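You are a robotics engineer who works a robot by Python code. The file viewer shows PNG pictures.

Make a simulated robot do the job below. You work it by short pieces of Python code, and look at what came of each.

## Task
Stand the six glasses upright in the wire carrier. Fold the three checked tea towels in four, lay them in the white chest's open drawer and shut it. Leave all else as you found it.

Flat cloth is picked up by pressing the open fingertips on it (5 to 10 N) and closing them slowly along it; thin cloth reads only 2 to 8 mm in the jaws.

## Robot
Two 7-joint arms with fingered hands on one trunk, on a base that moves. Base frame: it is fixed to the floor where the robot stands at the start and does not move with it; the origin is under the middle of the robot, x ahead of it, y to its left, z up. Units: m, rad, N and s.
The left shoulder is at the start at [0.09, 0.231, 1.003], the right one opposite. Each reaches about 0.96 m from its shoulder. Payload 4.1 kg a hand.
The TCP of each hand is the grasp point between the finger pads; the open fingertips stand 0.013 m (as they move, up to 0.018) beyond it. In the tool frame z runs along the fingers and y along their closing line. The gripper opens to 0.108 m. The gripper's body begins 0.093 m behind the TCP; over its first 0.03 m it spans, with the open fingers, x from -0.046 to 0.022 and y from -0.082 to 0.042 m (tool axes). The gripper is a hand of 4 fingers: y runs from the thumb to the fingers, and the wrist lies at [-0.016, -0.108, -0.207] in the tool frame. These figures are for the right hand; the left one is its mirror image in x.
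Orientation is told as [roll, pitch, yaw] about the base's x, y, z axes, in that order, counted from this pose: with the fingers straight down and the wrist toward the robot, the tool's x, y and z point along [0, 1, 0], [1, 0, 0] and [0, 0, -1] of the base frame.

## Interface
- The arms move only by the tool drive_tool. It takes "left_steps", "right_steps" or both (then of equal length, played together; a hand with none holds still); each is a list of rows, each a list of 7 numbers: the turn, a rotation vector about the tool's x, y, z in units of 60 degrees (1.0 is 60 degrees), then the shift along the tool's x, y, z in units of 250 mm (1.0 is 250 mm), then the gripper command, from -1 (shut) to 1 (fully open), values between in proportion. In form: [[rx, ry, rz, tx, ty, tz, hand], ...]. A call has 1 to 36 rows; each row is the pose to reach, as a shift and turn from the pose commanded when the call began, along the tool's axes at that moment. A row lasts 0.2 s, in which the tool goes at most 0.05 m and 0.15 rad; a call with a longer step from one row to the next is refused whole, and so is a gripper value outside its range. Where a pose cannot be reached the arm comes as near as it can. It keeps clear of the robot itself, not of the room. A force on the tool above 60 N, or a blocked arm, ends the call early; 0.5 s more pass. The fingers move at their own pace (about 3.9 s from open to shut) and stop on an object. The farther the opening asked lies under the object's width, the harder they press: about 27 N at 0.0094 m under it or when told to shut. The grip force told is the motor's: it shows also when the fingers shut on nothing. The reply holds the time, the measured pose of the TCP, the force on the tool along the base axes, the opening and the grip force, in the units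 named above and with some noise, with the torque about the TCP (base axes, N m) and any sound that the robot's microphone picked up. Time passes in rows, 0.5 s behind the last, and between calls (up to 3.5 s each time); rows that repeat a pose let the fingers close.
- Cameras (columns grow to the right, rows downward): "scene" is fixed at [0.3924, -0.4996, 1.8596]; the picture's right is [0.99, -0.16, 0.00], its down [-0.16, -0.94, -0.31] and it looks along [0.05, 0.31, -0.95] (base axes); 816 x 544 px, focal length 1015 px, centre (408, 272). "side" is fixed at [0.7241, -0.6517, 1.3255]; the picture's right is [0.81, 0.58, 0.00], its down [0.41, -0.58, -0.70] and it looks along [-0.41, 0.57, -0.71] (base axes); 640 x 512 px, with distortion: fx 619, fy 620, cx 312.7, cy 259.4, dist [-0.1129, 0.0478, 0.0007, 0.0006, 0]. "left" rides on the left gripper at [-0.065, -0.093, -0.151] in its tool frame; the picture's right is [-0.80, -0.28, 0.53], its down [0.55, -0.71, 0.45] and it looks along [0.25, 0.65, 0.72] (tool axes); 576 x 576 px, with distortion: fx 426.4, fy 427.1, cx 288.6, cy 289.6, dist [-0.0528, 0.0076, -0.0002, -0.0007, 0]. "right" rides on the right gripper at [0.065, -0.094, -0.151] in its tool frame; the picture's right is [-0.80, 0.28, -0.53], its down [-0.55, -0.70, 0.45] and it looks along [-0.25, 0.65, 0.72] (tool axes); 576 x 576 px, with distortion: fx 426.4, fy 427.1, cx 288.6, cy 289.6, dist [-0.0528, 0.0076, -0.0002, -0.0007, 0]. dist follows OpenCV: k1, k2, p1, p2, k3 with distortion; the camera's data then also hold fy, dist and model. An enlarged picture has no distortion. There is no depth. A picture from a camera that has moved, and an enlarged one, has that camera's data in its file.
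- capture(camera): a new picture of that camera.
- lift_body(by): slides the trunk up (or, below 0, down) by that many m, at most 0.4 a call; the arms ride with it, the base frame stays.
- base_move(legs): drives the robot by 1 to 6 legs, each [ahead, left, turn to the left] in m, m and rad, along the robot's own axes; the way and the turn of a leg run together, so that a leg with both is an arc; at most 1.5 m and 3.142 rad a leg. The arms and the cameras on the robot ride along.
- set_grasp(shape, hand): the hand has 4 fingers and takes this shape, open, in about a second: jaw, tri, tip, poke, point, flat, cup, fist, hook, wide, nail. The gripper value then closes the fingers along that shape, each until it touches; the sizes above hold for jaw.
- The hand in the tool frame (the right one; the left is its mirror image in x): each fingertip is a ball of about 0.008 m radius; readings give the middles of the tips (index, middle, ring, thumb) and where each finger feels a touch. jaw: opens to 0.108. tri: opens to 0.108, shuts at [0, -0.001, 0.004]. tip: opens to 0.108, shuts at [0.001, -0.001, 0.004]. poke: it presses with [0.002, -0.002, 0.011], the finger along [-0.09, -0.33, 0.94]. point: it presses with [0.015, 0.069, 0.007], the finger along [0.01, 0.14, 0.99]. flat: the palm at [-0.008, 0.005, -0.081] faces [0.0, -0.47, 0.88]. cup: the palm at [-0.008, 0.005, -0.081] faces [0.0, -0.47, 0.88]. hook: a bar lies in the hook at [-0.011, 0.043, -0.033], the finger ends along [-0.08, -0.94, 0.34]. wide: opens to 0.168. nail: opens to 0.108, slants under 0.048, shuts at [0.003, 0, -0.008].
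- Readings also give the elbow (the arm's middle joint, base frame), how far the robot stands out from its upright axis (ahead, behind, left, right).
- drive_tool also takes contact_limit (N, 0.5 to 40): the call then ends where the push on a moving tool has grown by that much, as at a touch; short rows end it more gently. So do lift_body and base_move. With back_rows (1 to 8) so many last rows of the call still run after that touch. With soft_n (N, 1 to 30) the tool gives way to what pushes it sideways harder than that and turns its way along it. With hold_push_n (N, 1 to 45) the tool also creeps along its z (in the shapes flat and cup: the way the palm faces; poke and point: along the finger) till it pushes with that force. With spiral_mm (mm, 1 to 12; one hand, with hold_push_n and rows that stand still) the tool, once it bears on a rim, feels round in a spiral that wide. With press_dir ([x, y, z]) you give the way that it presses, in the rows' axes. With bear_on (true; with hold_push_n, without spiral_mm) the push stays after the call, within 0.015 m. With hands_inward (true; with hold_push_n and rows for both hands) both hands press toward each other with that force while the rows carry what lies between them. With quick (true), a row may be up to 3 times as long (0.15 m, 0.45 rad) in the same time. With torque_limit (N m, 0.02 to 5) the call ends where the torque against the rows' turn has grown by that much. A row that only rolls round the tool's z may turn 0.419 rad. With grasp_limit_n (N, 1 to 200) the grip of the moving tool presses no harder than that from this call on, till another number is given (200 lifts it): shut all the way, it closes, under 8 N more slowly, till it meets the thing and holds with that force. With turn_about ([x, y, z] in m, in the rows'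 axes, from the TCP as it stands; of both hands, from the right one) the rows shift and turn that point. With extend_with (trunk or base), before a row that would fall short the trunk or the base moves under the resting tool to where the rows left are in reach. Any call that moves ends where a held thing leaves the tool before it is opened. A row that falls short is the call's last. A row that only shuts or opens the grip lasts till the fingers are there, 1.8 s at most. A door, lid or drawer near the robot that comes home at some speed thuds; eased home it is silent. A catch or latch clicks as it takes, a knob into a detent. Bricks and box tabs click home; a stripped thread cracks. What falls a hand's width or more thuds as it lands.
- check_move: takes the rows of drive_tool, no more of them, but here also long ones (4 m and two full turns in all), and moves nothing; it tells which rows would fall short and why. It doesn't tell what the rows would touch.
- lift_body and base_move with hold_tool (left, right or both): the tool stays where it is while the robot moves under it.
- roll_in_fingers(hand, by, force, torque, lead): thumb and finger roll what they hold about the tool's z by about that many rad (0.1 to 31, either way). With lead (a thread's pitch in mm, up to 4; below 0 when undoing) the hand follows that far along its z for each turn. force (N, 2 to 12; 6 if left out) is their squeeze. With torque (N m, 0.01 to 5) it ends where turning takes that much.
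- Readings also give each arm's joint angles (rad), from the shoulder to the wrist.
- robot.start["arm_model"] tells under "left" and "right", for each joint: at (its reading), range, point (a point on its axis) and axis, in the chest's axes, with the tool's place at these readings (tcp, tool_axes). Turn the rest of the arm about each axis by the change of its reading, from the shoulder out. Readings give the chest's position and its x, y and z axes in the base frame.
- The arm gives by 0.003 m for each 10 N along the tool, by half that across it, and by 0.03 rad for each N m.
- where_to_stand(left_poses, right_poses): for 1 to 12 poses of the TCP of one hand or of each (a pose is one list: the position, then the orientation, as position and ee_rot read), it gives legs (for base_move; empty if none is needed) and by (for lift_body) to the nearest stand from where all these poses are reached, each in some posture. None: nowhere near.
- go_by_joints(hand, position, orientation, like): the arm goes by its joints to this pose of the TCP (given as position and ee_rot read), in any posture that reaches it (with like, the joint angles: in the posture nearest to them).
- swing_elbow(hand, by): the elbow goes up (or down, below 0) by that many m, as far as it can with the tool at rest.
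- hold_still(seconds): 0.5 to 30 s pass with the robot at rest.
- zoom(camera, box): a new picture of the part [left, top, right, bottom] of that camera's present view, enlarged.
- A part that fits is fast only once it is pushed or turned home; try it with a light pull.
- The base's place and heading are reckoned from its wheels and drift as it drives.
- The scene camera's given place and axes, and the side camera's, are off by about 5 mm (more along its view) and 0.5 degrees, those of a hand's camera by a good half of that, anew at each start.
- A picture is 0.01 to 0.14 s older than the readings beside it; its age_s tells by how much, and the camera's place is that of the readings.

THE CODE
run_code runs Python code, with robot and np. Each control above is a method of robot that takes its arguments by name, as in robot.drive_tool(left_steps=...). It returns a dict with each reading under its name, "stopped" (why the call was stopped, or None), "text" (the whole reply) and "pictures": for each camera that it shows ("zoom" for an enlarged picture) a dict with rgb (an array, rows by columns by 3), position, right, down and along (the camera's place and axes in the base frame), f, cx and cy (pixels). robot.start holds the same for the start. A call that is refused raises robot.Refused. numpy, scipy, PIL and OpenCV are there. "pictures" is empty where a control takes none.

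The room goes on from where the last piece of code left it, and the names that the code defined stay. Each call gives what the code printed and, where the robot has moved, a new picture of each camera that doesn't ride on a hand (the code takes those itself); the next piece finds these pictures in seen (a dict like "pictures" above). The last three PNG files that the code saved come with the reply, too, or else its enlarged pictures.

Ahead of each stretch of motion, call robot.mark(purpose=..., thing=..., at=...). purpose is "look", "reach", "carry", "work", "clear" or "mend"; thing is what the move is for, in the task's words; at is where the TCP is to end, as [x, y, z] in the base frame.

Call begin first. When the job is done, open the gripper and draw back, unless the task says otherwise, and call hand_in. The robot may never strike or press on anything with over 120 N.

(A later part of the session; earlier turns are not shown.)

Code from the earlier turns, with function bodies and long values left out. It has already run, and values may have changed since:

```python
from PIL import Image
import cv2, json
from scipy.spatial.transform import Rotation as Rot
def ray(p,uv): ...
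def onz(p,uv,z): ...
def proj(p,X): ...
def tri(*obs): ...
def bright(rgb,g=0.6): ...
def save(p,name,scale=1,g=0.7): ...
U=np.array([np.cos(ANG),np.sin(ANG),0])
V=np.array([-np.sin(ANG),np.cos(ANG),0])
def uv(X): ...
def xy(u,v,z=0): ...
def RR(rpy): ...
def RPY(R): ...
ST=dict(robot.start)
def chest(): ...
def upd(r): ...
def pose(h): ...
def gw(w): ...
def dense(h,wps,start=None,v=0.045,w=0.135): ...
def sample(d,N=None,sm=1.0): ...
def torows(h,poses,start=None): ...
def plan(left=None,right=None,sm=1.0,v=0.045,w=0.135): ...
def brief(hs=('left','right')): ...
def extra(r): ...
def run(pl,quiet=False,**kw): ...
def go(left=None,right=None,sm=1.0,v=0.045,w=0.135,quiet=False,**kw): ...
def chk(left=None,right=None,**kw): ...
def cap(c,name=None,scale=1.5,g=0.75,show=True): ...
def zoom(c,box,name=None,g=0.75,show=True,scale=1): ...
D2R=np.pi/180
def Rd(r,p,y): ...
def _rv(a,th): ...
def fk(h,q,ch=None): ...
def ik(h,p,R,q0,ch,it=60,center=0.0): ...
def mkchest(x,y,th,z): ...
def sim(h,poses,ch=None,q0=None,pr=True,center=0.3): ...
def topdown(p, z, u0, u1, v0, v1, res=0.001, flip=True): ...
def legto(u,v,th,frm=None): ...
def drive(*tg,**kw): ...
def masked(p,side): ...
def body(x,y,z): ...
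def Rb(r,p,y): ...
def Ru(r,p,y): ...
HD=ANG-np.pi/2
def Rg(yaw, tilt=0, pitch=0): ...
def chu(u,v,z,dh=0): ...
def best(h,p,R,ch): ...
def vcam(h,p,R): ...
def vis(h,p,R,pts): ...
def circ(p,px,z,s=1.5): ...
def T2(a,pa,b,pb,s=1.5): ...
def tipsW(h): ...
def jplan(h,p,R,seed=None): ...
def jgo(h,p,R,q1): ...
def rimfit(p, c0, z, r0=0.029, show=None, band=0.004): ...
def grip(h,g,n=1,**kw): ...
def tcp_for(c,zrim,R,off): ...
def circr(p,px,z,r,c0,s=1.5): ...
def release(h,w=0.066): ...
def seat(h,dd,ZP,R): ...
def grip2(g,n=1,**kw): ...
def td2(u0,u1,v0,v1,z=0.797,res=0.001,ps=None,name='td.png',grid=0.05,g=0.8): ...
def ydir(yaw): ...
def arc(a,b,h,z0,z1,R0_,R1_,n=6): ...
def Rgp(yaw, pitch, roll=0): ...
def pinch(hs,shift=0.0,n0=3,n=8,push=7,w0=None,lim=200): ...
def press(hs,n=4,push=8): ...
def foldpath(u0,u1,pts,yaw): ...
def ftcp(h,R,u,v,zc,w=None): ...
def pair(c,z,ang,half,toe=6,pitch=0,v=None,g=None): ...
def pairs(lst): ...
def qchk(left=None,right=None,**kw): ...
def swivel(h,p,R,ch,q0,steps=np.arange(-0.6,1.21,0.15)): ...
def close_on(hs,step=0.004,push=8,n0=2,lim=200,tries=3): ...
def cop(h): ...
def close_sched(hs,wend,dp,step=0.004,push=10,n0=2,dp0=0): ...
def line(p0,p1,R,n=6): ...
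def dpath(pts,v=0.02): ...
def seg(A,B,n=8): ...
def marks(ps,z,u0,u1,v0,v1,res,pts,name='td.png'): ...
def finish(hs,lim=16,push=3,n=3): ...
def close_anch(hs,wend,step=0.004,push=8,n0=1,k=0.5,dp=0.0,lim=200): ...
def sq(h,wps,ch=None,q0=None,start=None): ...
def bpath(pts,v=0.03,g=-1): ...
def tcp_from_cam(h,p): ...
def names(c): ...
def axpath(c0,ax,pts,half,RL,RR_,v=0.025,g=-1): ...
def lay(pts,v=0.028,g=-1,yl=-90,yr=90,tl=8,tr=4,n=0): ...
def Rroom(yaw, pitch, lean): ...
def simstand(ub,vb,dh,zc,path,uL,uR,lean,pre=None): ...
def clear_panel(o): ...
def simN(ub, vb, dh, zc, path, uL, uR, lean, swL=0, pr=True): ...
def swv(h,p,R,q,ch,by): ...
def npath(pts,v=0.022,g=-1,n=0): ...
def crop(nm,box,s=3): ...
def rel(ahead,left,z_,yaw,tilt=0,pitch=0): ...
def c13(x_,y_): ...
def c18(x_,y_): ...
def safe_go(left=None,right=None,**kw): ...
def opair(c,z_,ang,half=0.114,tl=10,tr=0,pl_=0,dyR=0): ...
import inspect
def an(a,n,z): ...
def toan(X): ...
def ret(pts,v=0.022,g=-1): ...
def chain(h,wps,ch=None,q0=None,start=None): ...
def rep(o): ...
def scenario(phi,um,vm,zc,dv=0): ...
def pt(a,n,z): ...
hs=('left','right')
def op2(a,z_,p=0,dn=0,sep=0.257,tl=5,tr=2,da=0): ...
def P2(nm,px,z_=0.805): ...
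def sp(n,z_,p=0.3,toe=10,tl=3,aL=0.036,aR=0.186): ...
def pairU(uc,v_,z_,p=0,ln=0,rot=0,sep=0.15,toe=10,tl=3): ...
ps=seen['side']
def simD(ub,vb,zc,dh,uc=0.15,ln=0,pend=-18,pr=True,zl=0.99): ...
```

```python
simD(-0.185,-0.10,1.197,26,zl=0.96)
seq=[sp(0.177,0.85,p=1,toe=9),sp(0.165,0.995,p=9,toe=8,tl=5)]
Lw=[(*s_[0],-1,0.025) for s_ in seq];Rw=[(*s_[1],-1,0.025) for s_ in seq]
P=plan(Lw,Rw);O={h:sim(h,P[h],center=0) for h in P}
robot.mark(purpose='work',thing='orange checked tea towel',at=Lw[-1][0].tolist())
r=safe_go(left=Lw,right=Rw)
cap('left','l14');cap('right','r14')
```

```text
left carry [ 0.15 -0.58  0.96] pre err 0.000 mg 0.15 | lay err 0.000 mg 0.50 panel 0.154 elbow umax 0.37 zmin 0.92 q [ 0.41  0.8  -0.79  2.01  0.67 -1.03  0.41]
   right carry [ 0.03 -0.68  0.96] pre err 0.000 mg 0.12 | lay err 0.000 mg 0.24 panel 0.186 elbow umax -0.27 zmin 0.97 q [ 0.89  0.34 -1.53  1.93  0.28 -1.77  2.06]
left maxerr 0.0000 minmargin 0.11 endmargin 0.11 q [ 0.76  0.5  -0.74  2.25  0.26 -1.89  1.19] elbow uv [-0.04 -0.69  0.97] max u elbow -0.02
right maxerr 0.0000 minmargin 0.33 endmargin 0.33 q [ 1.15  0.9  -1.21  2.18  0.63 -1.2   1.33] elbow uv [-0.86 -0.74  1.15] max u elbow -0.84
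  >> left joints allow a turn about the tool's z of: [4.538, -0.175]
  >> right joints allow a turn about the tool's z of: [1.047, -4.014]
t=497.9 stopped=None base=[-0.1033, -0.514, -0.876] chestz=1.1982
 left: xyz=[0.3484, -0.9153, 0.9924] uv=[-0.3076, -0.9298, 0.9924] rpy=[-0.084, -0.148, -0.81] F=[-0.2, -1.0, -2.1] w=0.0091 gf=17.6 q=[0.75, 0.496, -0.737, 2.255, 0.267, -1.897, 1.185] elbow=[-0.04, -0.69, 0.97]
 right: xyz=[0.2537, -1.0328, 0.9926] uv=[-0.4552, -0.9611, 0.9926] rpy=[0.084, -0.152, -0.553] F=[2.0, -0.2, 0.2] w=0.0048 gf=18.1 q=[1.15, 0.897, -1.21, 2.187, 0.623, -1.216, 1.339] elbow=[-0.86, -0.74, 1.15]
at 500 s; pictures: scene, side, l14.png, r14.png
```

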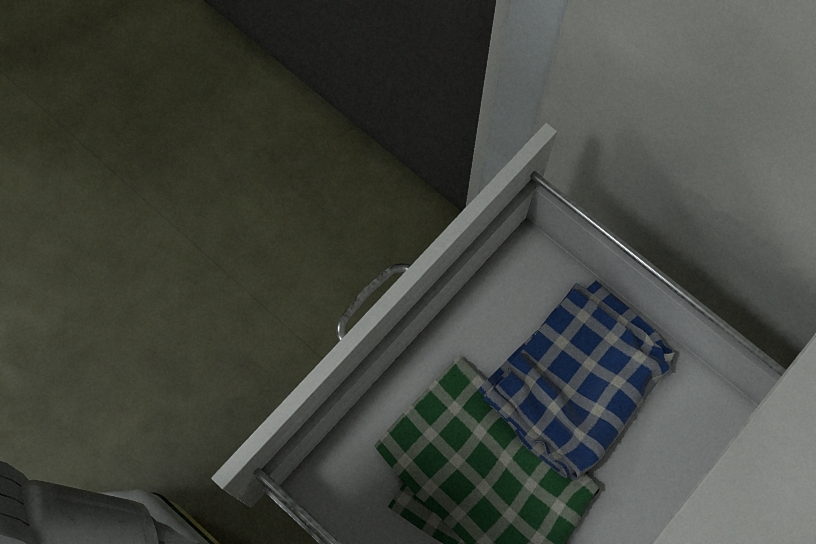

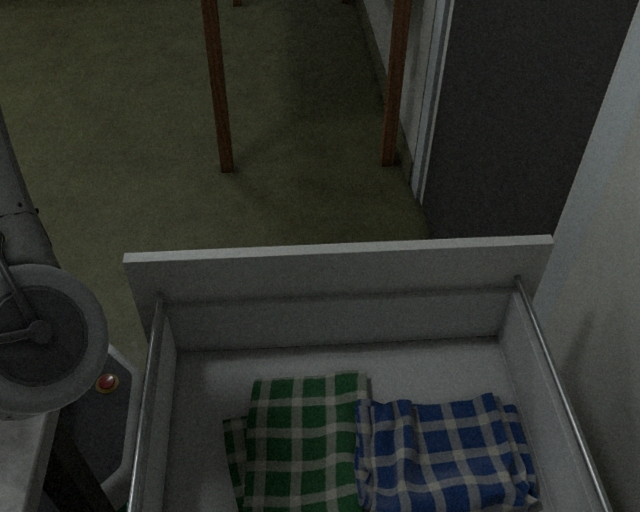

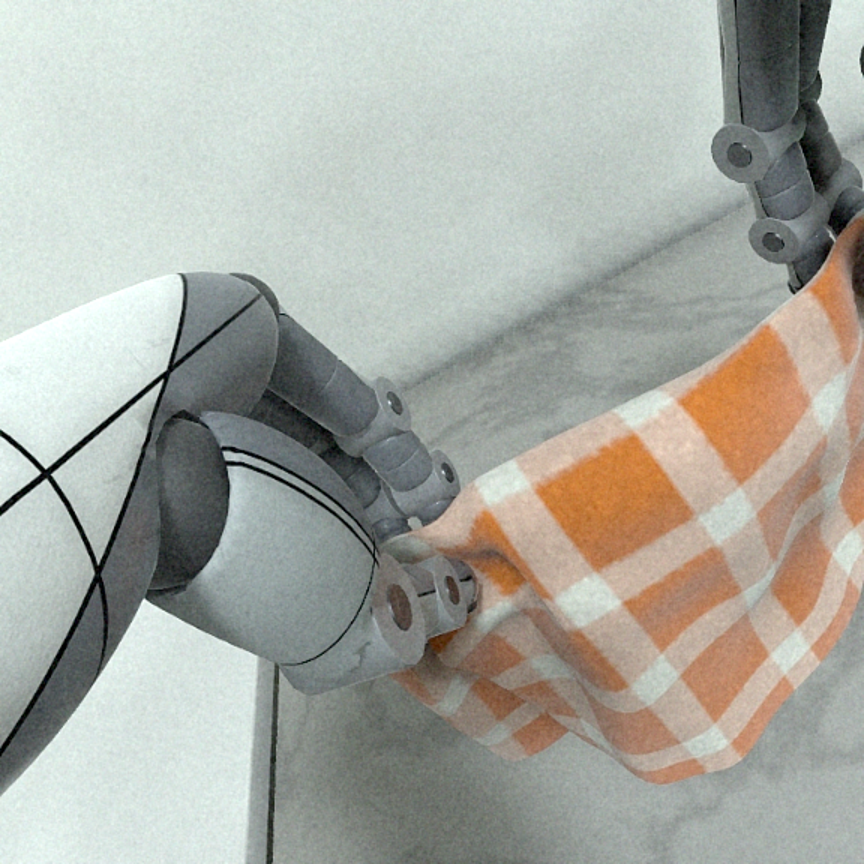

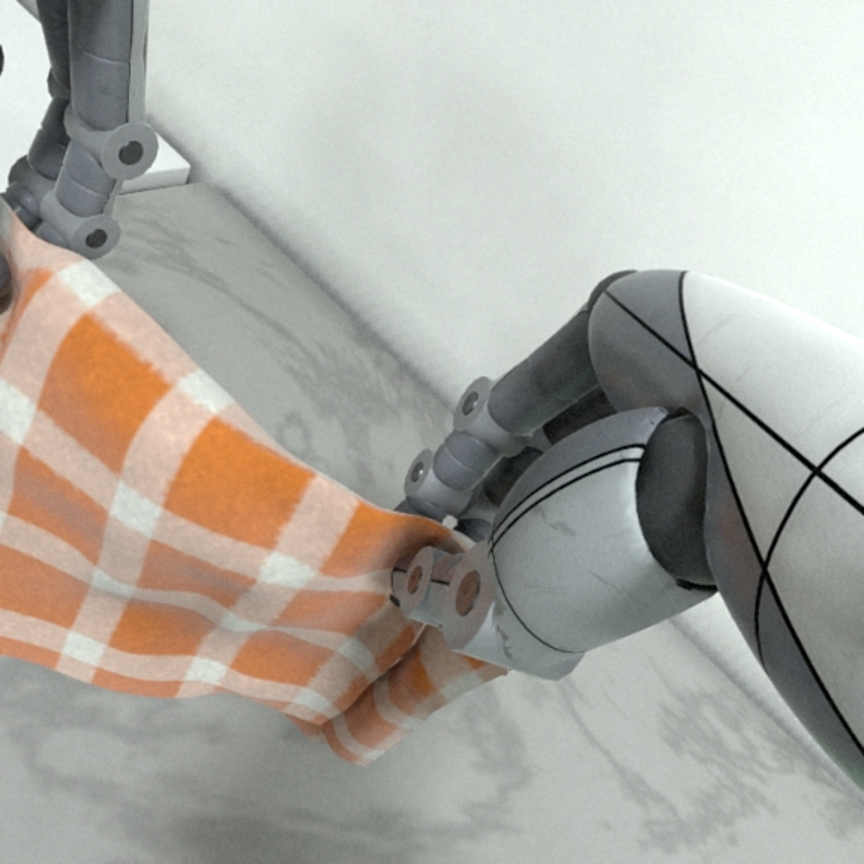

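```python
tg=(-0.185,-0.10,HD+26*D2R)
print(legto(*tg))
b=ST['robot x, y, heading'];p=pose('left')[0];Rz=Rot.from_euler('z',tg[2]-b[2]).as_matrix()
pe=xy(tg[0],tg[1],0)+Rz@(p-np.array([b[0],b[1],0]));print(uv(pe))
robot.mark(purpose='carry',thing='orange checked tea towel',at=pe.tolist())
r=drive(tg)
```

```text
[-0.17793516937681983, 0.269696384166914, 0.4422131635303339]
[ 0.1579 -0.5975  0.9924]
legs [[-0.178, 0.27, 0.442]]
t=502.3 stopped=None base=[-0.0806, -0.1954, -0.44] chestz=1.1982
 left: xyz=[0.4956, -0.367, 0.9917] uv=[0.1527, -0.5975, 0.9917] rpy=[-0.085, -0.152, -0.37] F=[-0.3, -0.4, -0.6] w=0.0091 gf=17.8 q=[0.749, 0.496, -0.737, 2.255, 0.264, -1.892, 1.187] elbow=[0.3, -0.27, 0.97]
 right: xyz=[0.4593, -0.5136, 0.9925] uv=[0.032, -0.6883, 0.9925] rpy=[0.084, -0.152, -0.117] F=[1.1, -0.5, 0.6] w=0.005 gf=17.9 q=[1.15, 0.899, -1.21, 2.189, 0.623, -1.218, 1.339] elbow=[-0.43, -0.66, 1.15]
base uv [-0.1859 -0.1007] rel heading -64.35598804771274
at 503 s; pictures: scene, side
```

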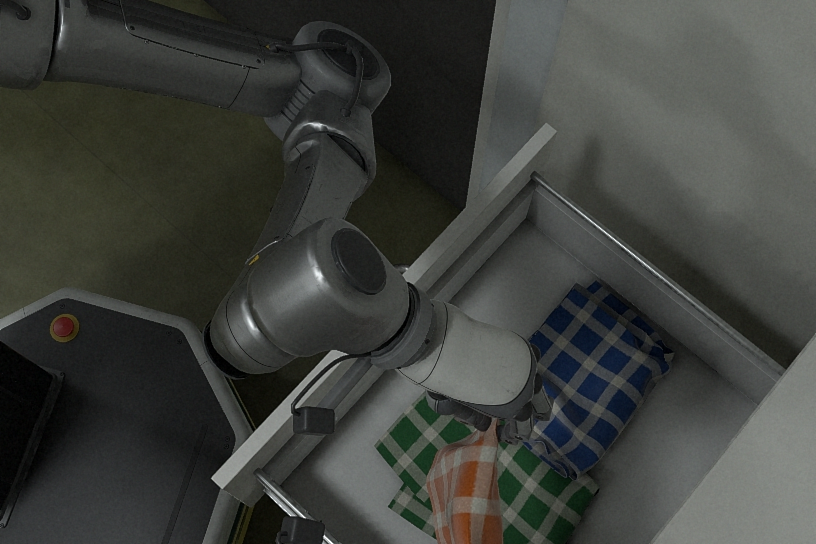

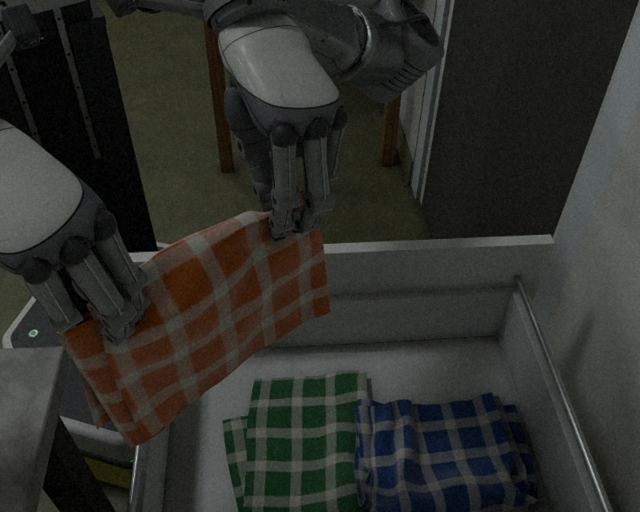

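```python
ims=[]
for c in ('scene','side'):
    p=robot.capture(camera=c)['pictures'][c];im=bright(p['rgb'],0.6).copy()
    for h in hs:
        for X in tipsW(h):
            q=proj(p,X);cv2.circle(im,(int(q[0]),int(q[1])),3,(255,0,255),1)
    ims.append(cv2.resize(im,None,fx=1.5,fy=1.5,interpolation=cv2.INTER_CUBIC))
Image.fromarray(ims[1]).save('a.png');Image.fromarray(ims[0]).save('b.png')
kw=dict(sep=0.156,toe=7,tl=4)
seq=[pairU(0.13,-0.58,0.92,8,0,rot=17,**kw),pairU(0.15,-0.53,0.84,4,0,rot=3,**kw),pairU(0.152,-0.518,0.785,1,0,**kw)]
Lw=[(*s_[0],-1,0.03) for s_ in seq];Rw=[(*s_[1],-1,0.03) for s_ in seq]
P=plan(Lw,Rw);O={h:sim(h,P[h],center=0) for h in P};print([clear_panel(O[h]) for h in O])
print(qchk(left=Lw,right=Rw))
```

```text
left maxerr 0.0000 minmargin 0.17 endmargin 0.42 q [ 0.37  0.85 -0.73  2.09  0.65 -1.04  0.48] elbow uv [ 0.36 -0.08  0.96] max u elbow 0.37
right maxerr 0.0000 minmargin 0.08 endmargin 0.12 q [ 0.89  0.3  -1.5   1.97  0.26 -1.88  2.09] elbow uv [-0.27 -0.57  0.97] max u elbow -0.27
[np.float64(0.217), np.float64(0.216)]
(True, '')
at 504 s; pictures: scene, side, a.png, b.png
```

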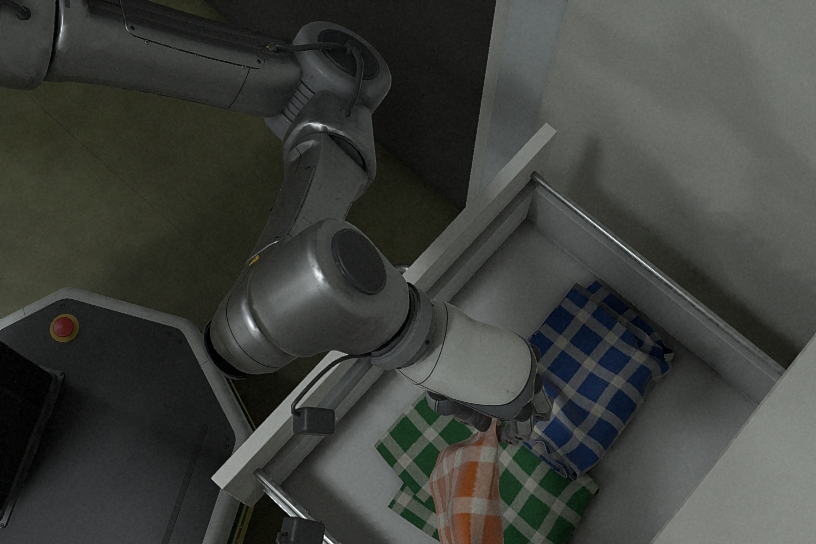

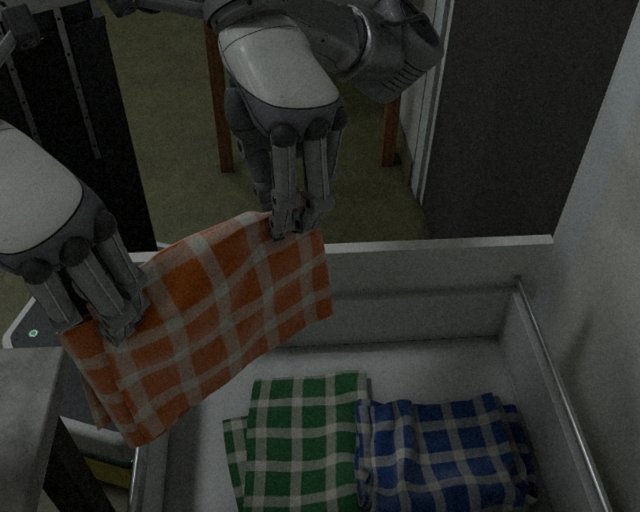

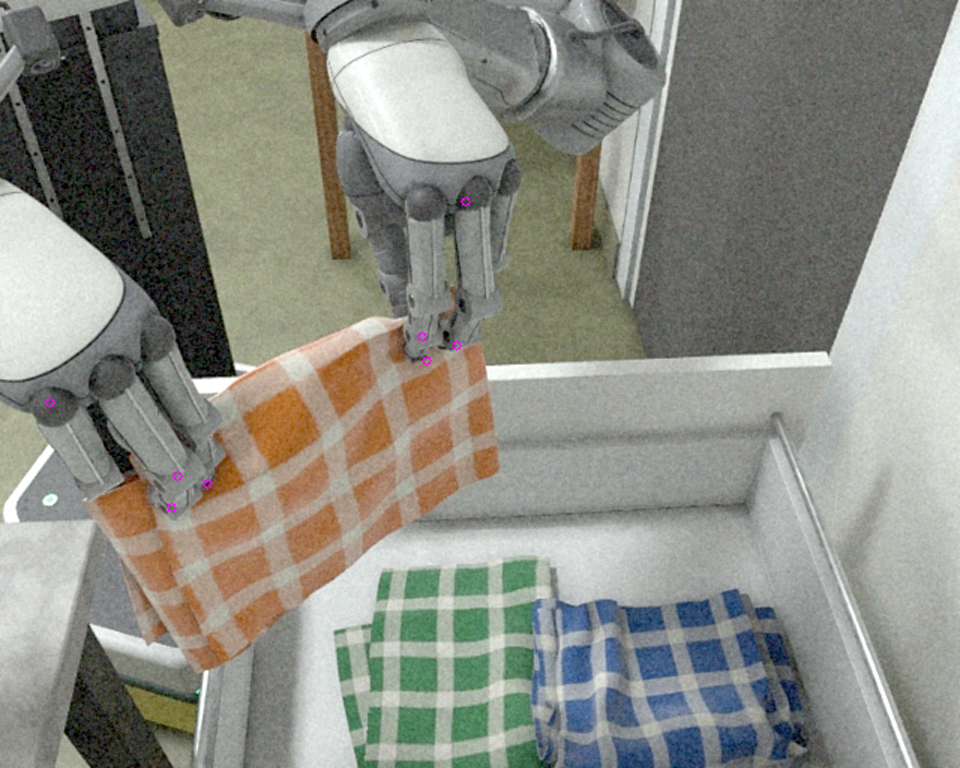

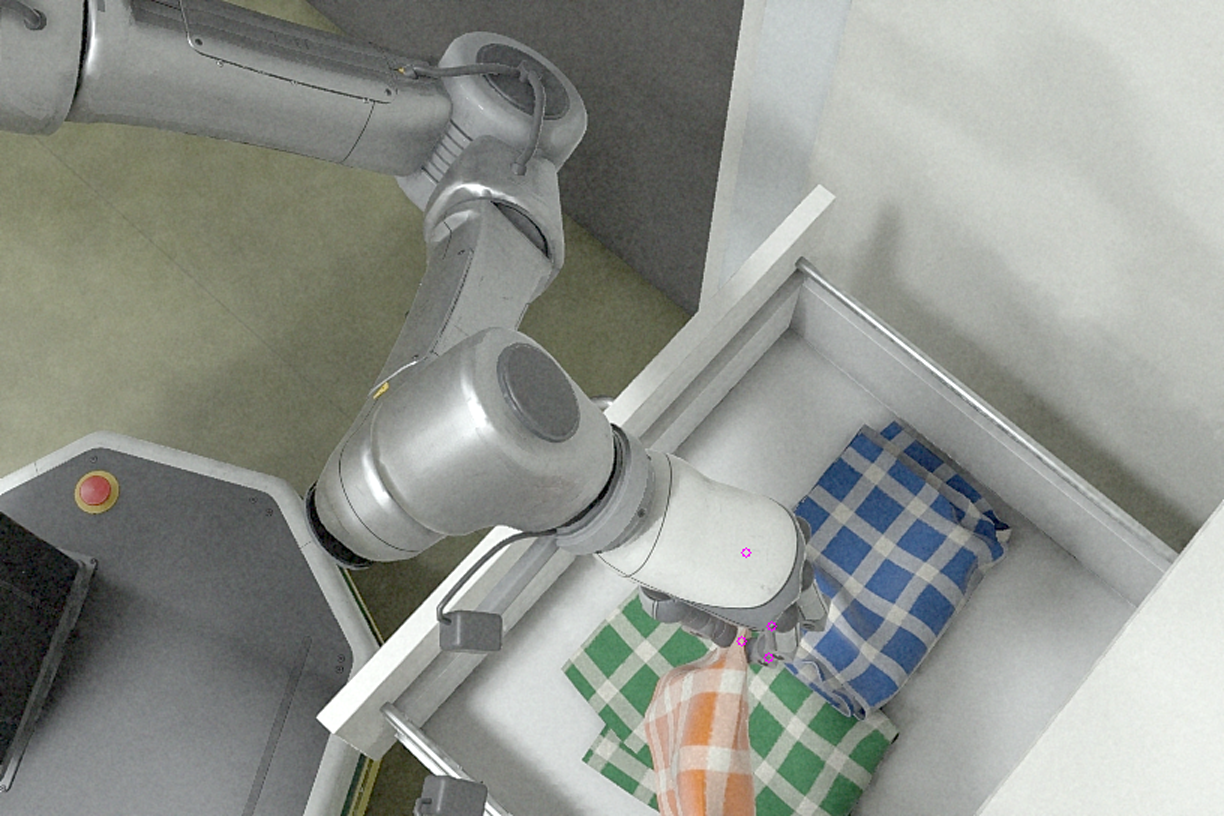

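```python
robot.mark(purpose='carry',thing='orange checked tea towel',at=Lw[-1][0].tolist())
r=safe_go(left=Lw,right=Rw)
cap('side','s1',g=0.6);cap('left','l15');cap('right','r15')
```

```text
>> left joints allow a turn about the tool's z of: [3.84, -0.524]
  >> right joints allow a turn about the tool's z of: [0.175, -4.014]
t=507.5 stopped=None base=[-0.0806, -0.1954, -0.44] chestz=1.1978
 left: xyz=[0.5052, -0.2554, 0.7849] uv=[0.2306, -0.517, 0.7849] rpy=[-0.073, -0.017, -1.005] F=[0.7, -0.4, 0.2] w=0.0091 gf=18.0 q=[0.354, 0.841, -0.714, 2.096, 0.649, -1.058, 0.468] elbow=[0.36, -0.08, 0.96]
 right: xyz=[0.3846, -0.3548, 0.7846] uv=[0.0743, -0.518, 0.7846] rpy=[0.068, -0.023, -0.766] F=[0.8, 0.9, -0.1] w=0.0048 gf=18.4 q=[0.89, 0.297, -1.503, 1.976, 0.253, -1.892, 2.086] elbow=[-0.27, -0.57, 0.97]
at 508 s; pictures: scene, side, s1.png, l15.png, r15.png
```

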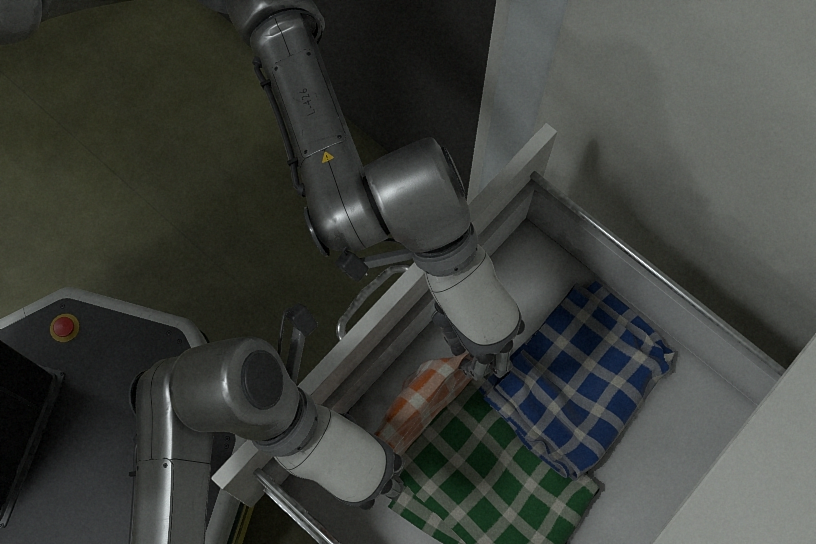

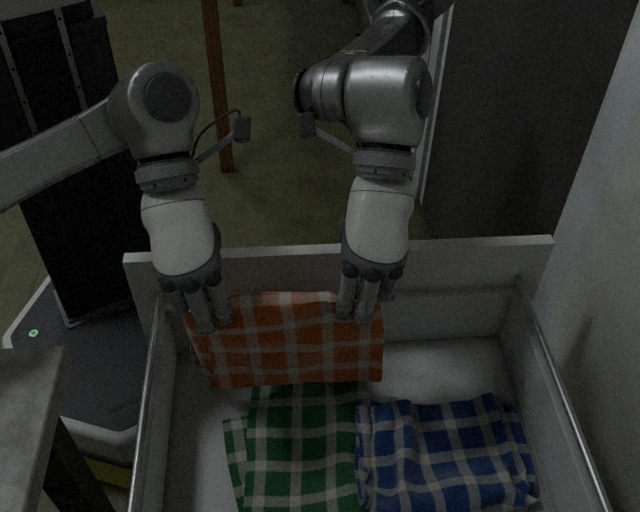

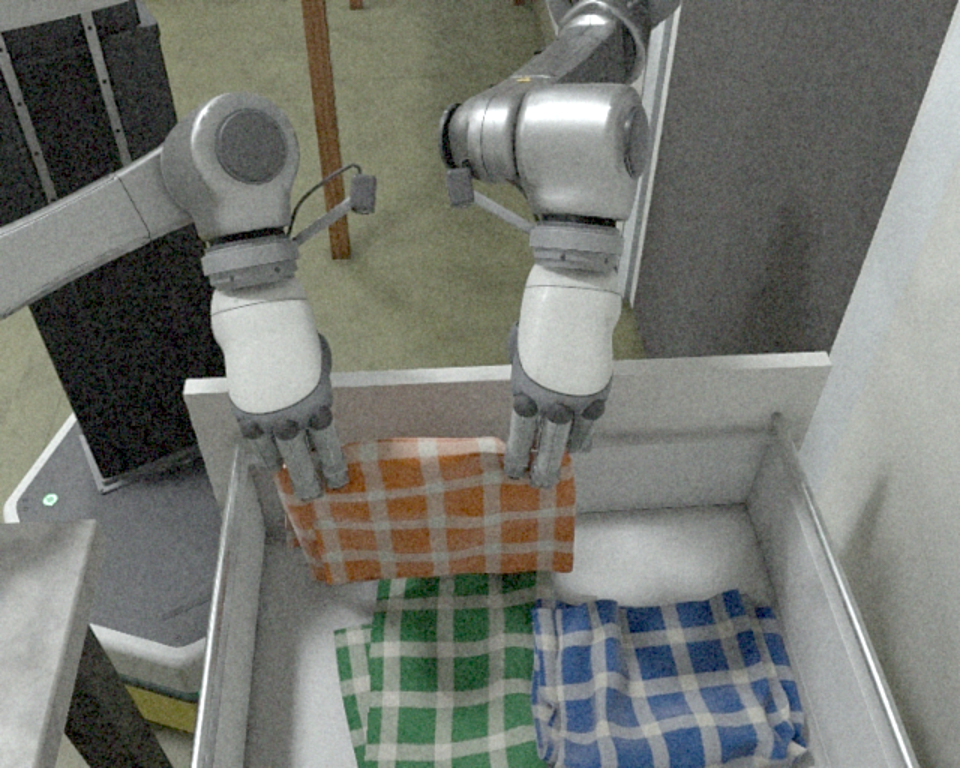

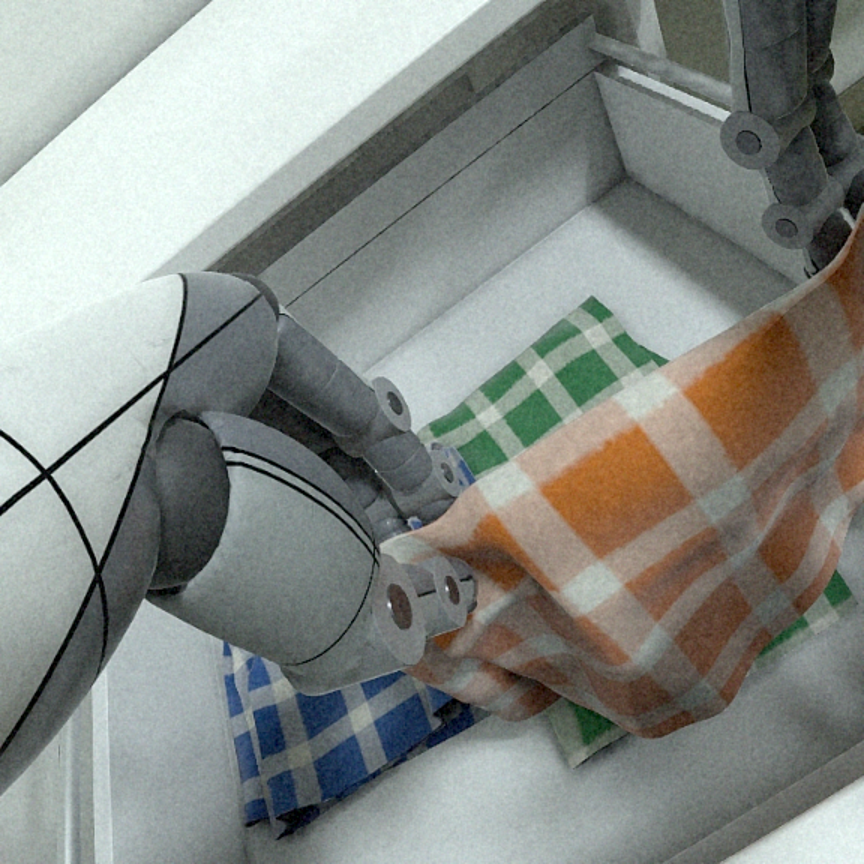

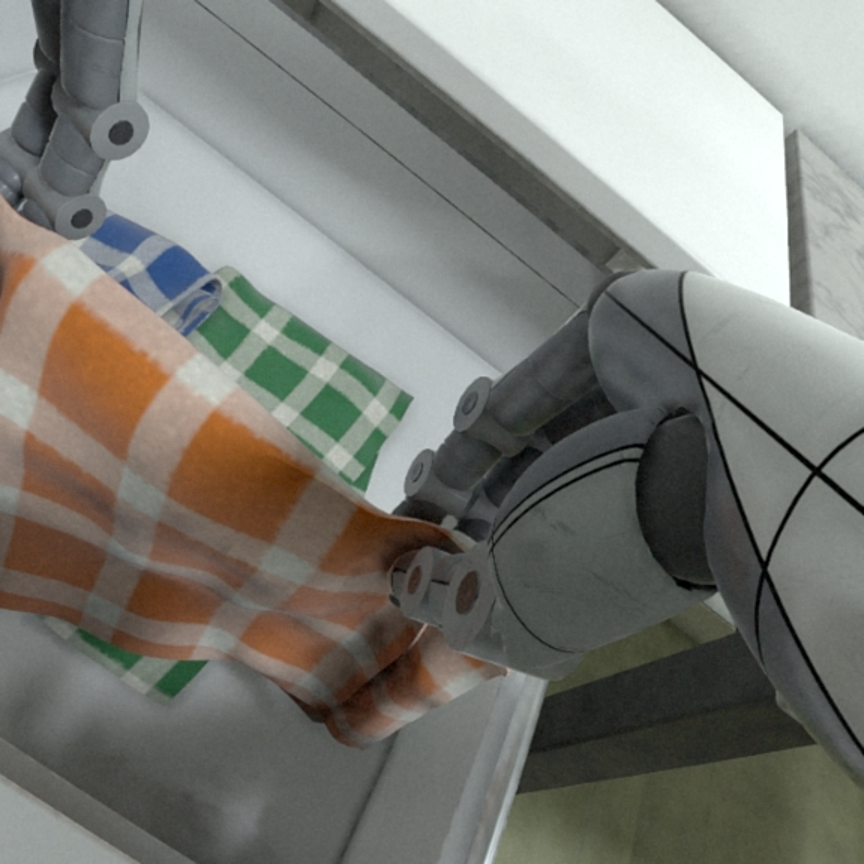

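```python
def pU(v_,z_,p,sep=0.162): return pairU(0.153,v_,z_,p,0,sep=sep,toe=7,tl=3)
seq=[pU(-0.535,0.763,-2,0.16),pU(-0.577,0.723,-7),pU(-0.627,0.679,-12),pU(-0.668,0.644,-16)]
Lw=[(*s_[0],-1,0.02) for s_ in seq];Rw=[(*s_[1],-1,0.02) for s_ in seq]
P=plan(Lw,Rw);O={h:sim(h,P[h],center=0) for h in P};print([clear_panel(O[h]) for h in O])
robot.mark(purpose='carry',thing='orange checked tea towel',at=Lw[-1][0].tolist())
r=safe_go(left=Lw,right=Rw)
cap('side','s1',g=0.6);cap('left','l16');cap('right','r16')
```

```text
left maxerr 0.0000 minmargin 0.46 endmargin 0.79 q [ 0.79  0.39 -0.93  1.07  0.91 -0.99  0.15] elbow uv [ 0.27 -0.29  0.96] max u elbow 0.36
right maxerr 0.0000 minmargin 0.16 endmargin 0.76 q [ 0.88  0.36 -1.41  1.36  0.57 -1.18  1.75] elbow uv [-0.29 -0.58  0.97] max u elbow -0.27
[np.float64(0.149), np.float64(0.191)]
  >> left joints allow a turn about the tool's z of: [0.524, -0.349]
  >> right joints allow a turn about the tool's z of: [0.873, -1.047]
t=510.4 stopped=None base=[-0.0806, -0.1954, -0.44] chestz=1.1978
 left: xyz=[0.6023, -0.3721, 0.6446] uv=[0.2322, -0.6688, 0.6446] rpy=[-0.084, 0.276, -1.021] F=[-2.8, -1.0, 0.1] w=0.0091 gf=18.0 q=[0.777, 0.398, -0.923, 1.101, 0.894, -0.998, 0.152] elbow=[0.26, -0.29, 0.96]
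 right: xyz=[0.4771, -0.4726, 0.6441] uv=[0.0717, -0.6677, 0.6441] rpy=[0.093, 0.281, -0.756] F=[2.0, 2.7, 0.3] w=0.0048 gf=17.8 q=[0.867, 0.363, -1.396, 1.379, 0.557, -1.196, 1.742] elbow=[-0.3, -0.58, 0.97]
at 510 s; pictures: scene, side, s1.png, l16.png, r16.png
```

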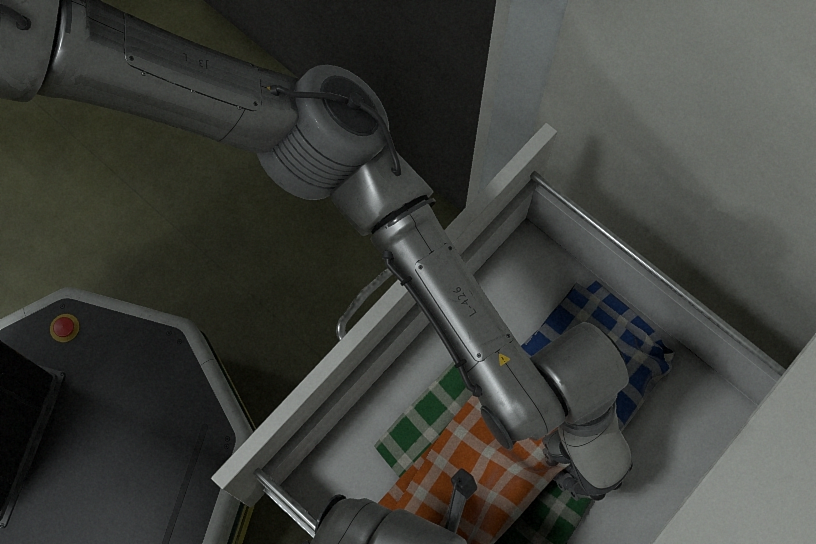

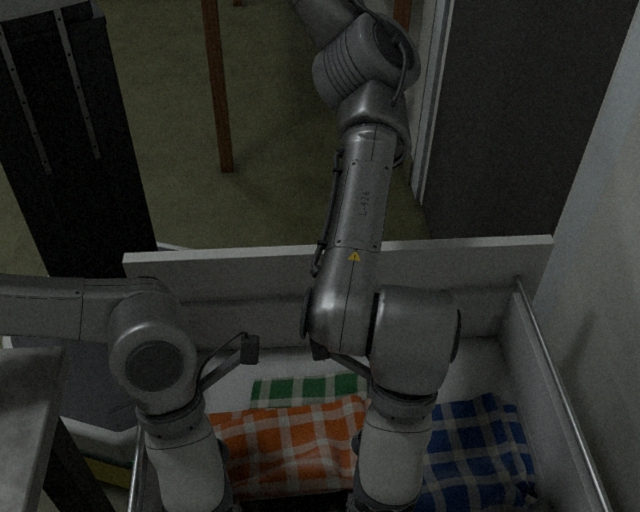

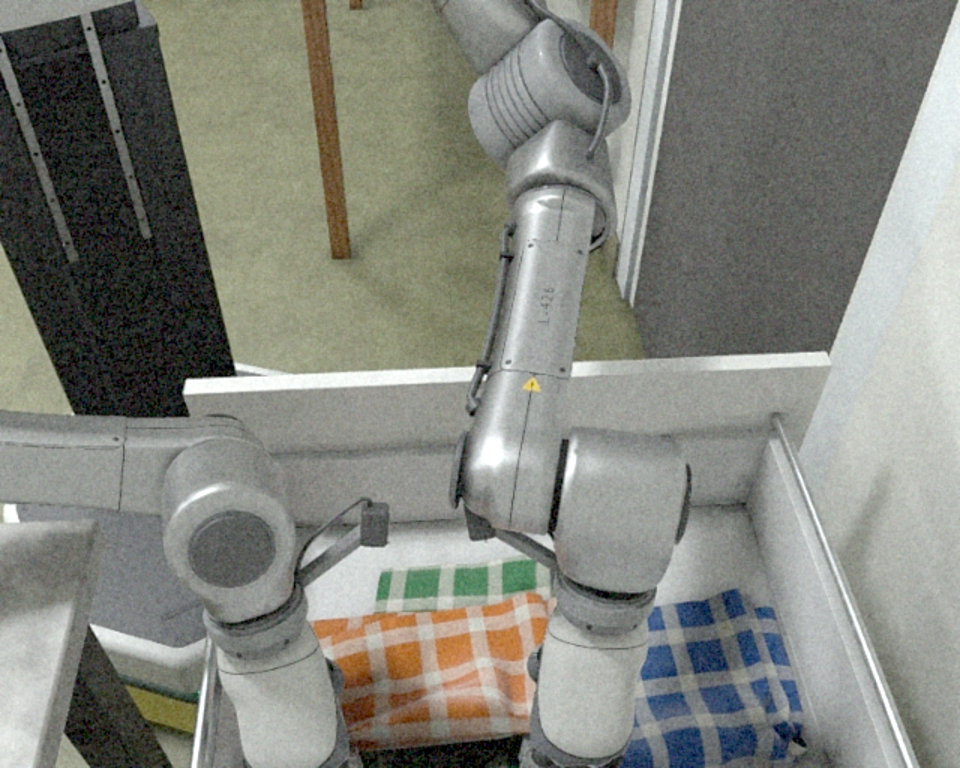

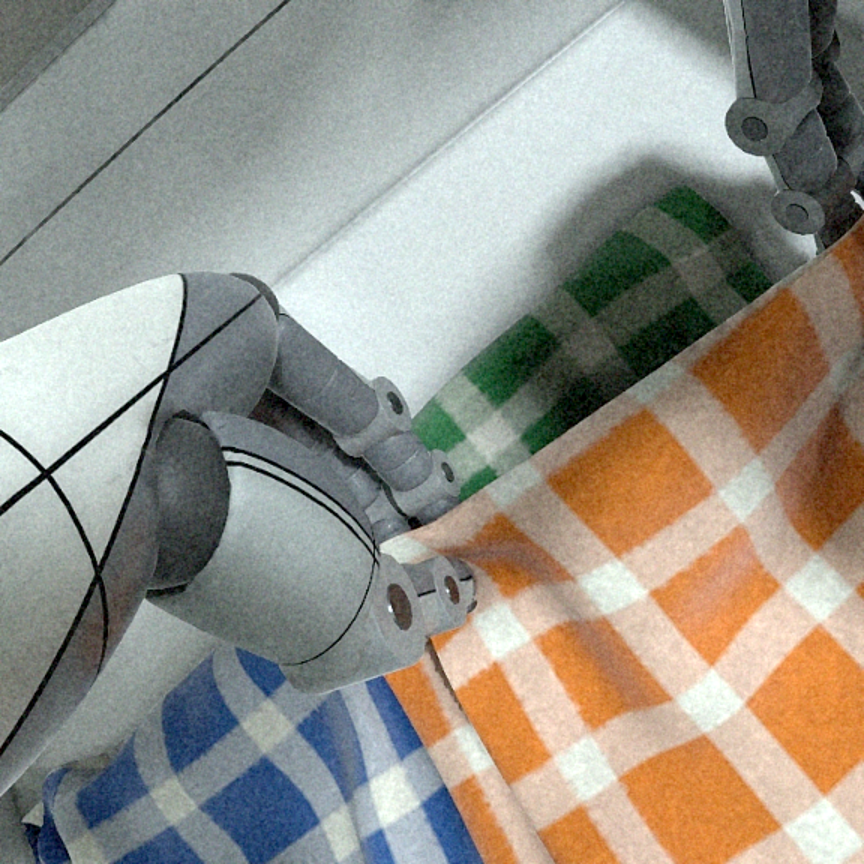

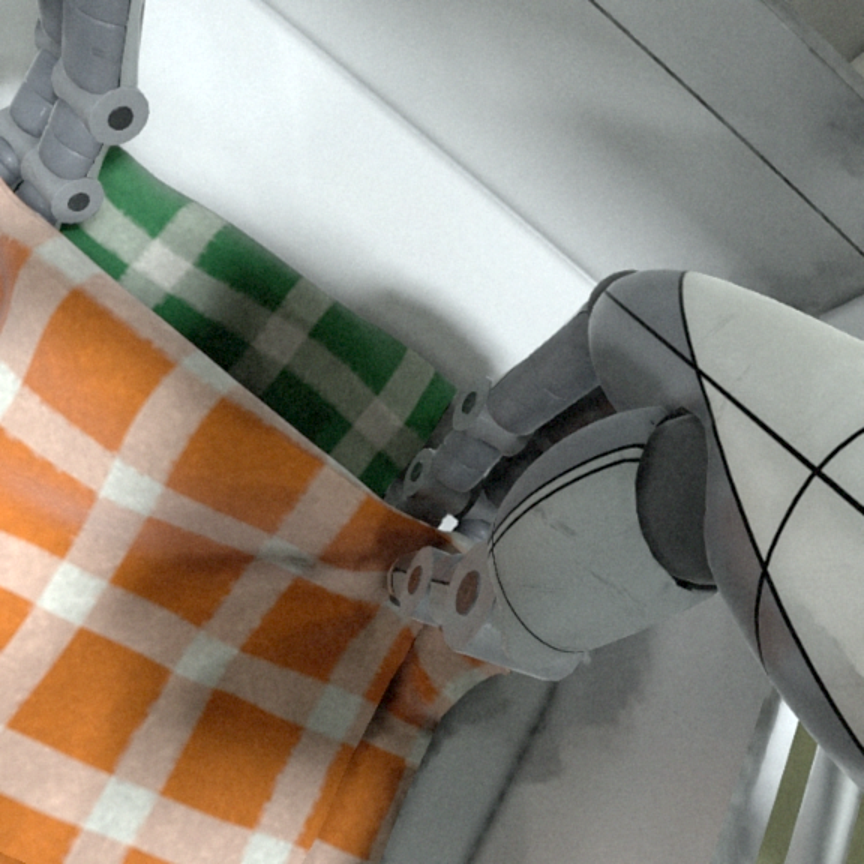

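```python
g1=gw(0.036)
s1=pU(-0.684,0.643,-16);s2=pU(-0.684,0.69,-11);s3=pU(-0.63,0.80,0,0.17)
def outL(yaw,p0,p1,uP=0.21):
    return [(*s1[0],g1,0.02,7),(*s2[0],g1,0.02,3),(*s3[0],g1,0.035,4),(xy(0.235,-0.45,0.86),Rg(yaw*0.5,0,p0*0.5),gw(0.02),0.04,5),(xy(uP+0.01,-0.355,0.83),Rg(yaw,0,p0),-1,0.04,3),(xy(uP,-0.365,0.738),Rg(yaw,0,p0),-1,0.03,3)]
Rw=[(*s1[1],g1,0.02,7),(*s2[1],g1,0.02,3),(*s3[1],g1,0.035,4),(xy(0.02,-0.58,0.89),Rg(18,2,3),gw(0.05),0.04,5),(xy(-0.06,-0.56,0.95),Rg(30,0,5),gw(0.07),0.04,6)]
o=chain('right',Rw);print('right',rep(o),o[-1][0].round(2),uv(o[-1][3][3]).round(2))
for yaw in (0,12,25):
    for p0,p1 in ((42,50),(55,60)):
        w=outL(yaw,p0,p1);o=chain('left',w)
        o2=chain('left',[(xy(0.21,-0.78,0.738),Rg(yaw*0.5,0,p1))],None,o[-1][0],w[-1][:3])
        el=np.array([uv(x[3][3]) for x in o+o2])
        print(yaw,p0,'out',rep(o),'push',rep(o2),'panel',clear_panel(o),'elbow umax %.2f'%el[:,0].max(),'q',o[-1][0].round(2),uv(o[-1][3][3]).round(2),'end q',o2[-1][0].round(2))
```

```text
right err 0.039 mg 0.00 [ 0.97  0.8  -1.29  2.51  0.4  -1.86  1.68] [-0.42 -0.64  1.07]
0 42 out err 0.000 mg 0.11 push err 0.000 mg 0.48 panel 0.153 elbow umax 0.35 q [-0.52  0.56 -0.4   2.04 -0.08  0.05  0.36] [0.15 0.17 0.9 ] end q [ 0.43  0.08 -0.39  1.04  0.02  0.13  0.22]
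0 55 out err 0.000 mg 0.16 push err 0.000 mg 0.45 panel 0.153 elbow umax 0.35 q [-0.52  0.47 -0.37  1.89 -0.06  0.39  0.29] [0.12 0.16 0.89] end q [ 0.45  0.05 -0.38  0.89  0.1   0.42  0.13]
12 42 out err 0.000 mg 0.10 push err 0.000 mg 0.32 panel 0.153 elbow umax 0.35 q [-0.59  0.3  -0.31  2.02 -0.45 -0.    0.57] [0.06 0.16 0.88] end q [ 0.41 -0.09 -0.15  0.99 -0.38  0.15  0.37]
12 55 out err 0.000 mg 0.15 push err 0.000 mg 0.29 panel 0.153 elbow umax 0.35 q [-0.6   0.16 -0.22  1.87 -0.38  0.37  0.42] [0.01 0.14 0.87] end q [ 0.43 -0.12 -0.09  0.86 -0.23  0.42  0.18]
25 42 out err 0.000 mg 0.10 push err 0.000 mg 0.09 panel 0.153 elbow umax 0.35 q [-0.64  0.   -0.18  1.96 -0.97  0.04  0.92] [-0.05  0.11  0.87] end q [ 0.44 -0.31  0.27  0.92 -0.92  0.26  0.52]
25 55 out err 0.000 mg 0.14 push err 0.000 mg 0.09 panel 0.153 elbow umax 0.35 q [-0.63 -0.23 -0.01  1.83 -0.77  0.46  0.58] [-0.11  0.06  0.87] end q [ 0.47 -0.3   0.28  0.81 -0.59  0.49  0.2 ]
at 510 s; pictures: none, as the robot has not moved
```

```python
Rw=[(*s1[1],g1,0.02,7),(*s2[1],g1,0.02,3),(*s3[1],g1,0.035,4),(xy(0.02,-0.63,0.90),Rg(18,2,5),gw(0.05),0.04,5),(xy(-0.08,-0.68,0.95),Rg(30,0,10),gw(0.075),0.04,3)]
Lw=outL(0,44,52,0.23)[:-1]
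Lw[-1]=(xy(0.235,-0.36,0.815),Rg(0,0,44),-1,0.04,3)
P=plan(Lw,Rw);O={h:sim(h,P[h],center=0) for h in P};print([clear_panel(O[h]) for h in O],len(P['left']))
print(np.array([uv(p_[0]) for p_ in P['left']]).round(3)[-12:])
robot.mark(purpose='clear',thing='orange checked tea towel',at=Lw[-1][0].tolist())
r=safe_go(left=Lw,right=Rw)
cap('side','s1',g=0.6);cap('left','l17');cap('right','r17')
```

```text
left maxerr 0.0000 minmargin 0.13 endmargin 0.29 q [-0.54  0.68 -0.32  2.22 -0.04 -0.04  0.44] elbow uv [0.18 0.19 0.93] max u elbow 0.35
right maxerr 0.0000 minmargin 0.12 endmargin 0.12 q [ 1.    1.06 -1.29  2.4   0.37 -1.43  1.57] elbow uv [-0.5  -0.63  1.13] max u elbow -0.29
[np.float64(0.152), np.float64(0.238)] 24
[[ 0.236 -0.658  0.744]
 [ 0.237 -0.645  0.77 ]
 [ 0.238 -0.63   0.795]
 [ 0.238 -0.6    0.81 ]
 [ 0.237 -0.566  0.821]
 [ 0.236 -0.531  0.833]
 [ 0.236 -0.497  0.844]
 [ 0.235 -0.463  0.855]
 [ 0.235 -0.432  0.851]
 [ 0.235 -0.403  0.837]
 [ 0.235 -0.374  0.822]
 [ 0.235 -0.36   0.815]]
  >> left joints allow a turn about the tool's z of: [4.712, -0.873]
  >> right joints allow a turn about the tool's z of: [1.222, -1.222]
t=516.5 stopped=None base=[-0.0807, -0.1954, -0.44] chestz=1.1976
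 left: xyz=[0.409, -0.1306, 0.8149] uv=[0.2347, -0.3595, 0.8149] rpy=[0.005, -0.766, -0.887] F=[1.1, -2.2, 0.9] w=0.0 gf=2.6 q=[-0.548, 0.675, -0.319, 2.231, -0.012, -0.045, 0.41] elbow=[0.18, 0.19, 0.93]
 right: xyz=[0.3678, -0.5769, 0.9505] uv=[-0.079, -0.6796, 0.9505] rpy=[-0.003, -0.171, -0.363] F=[0.6, 1.9, -1.8] w=0.0746 gf=0.0 q=[1.011, 1.049, -1.299, 2.395, 0.384, -1.438, 1.573] elbow=[-0.5, -0.63, 1.13]
at 516 s; pictures: scene, side, s1.png, l17.png, r17.png
```

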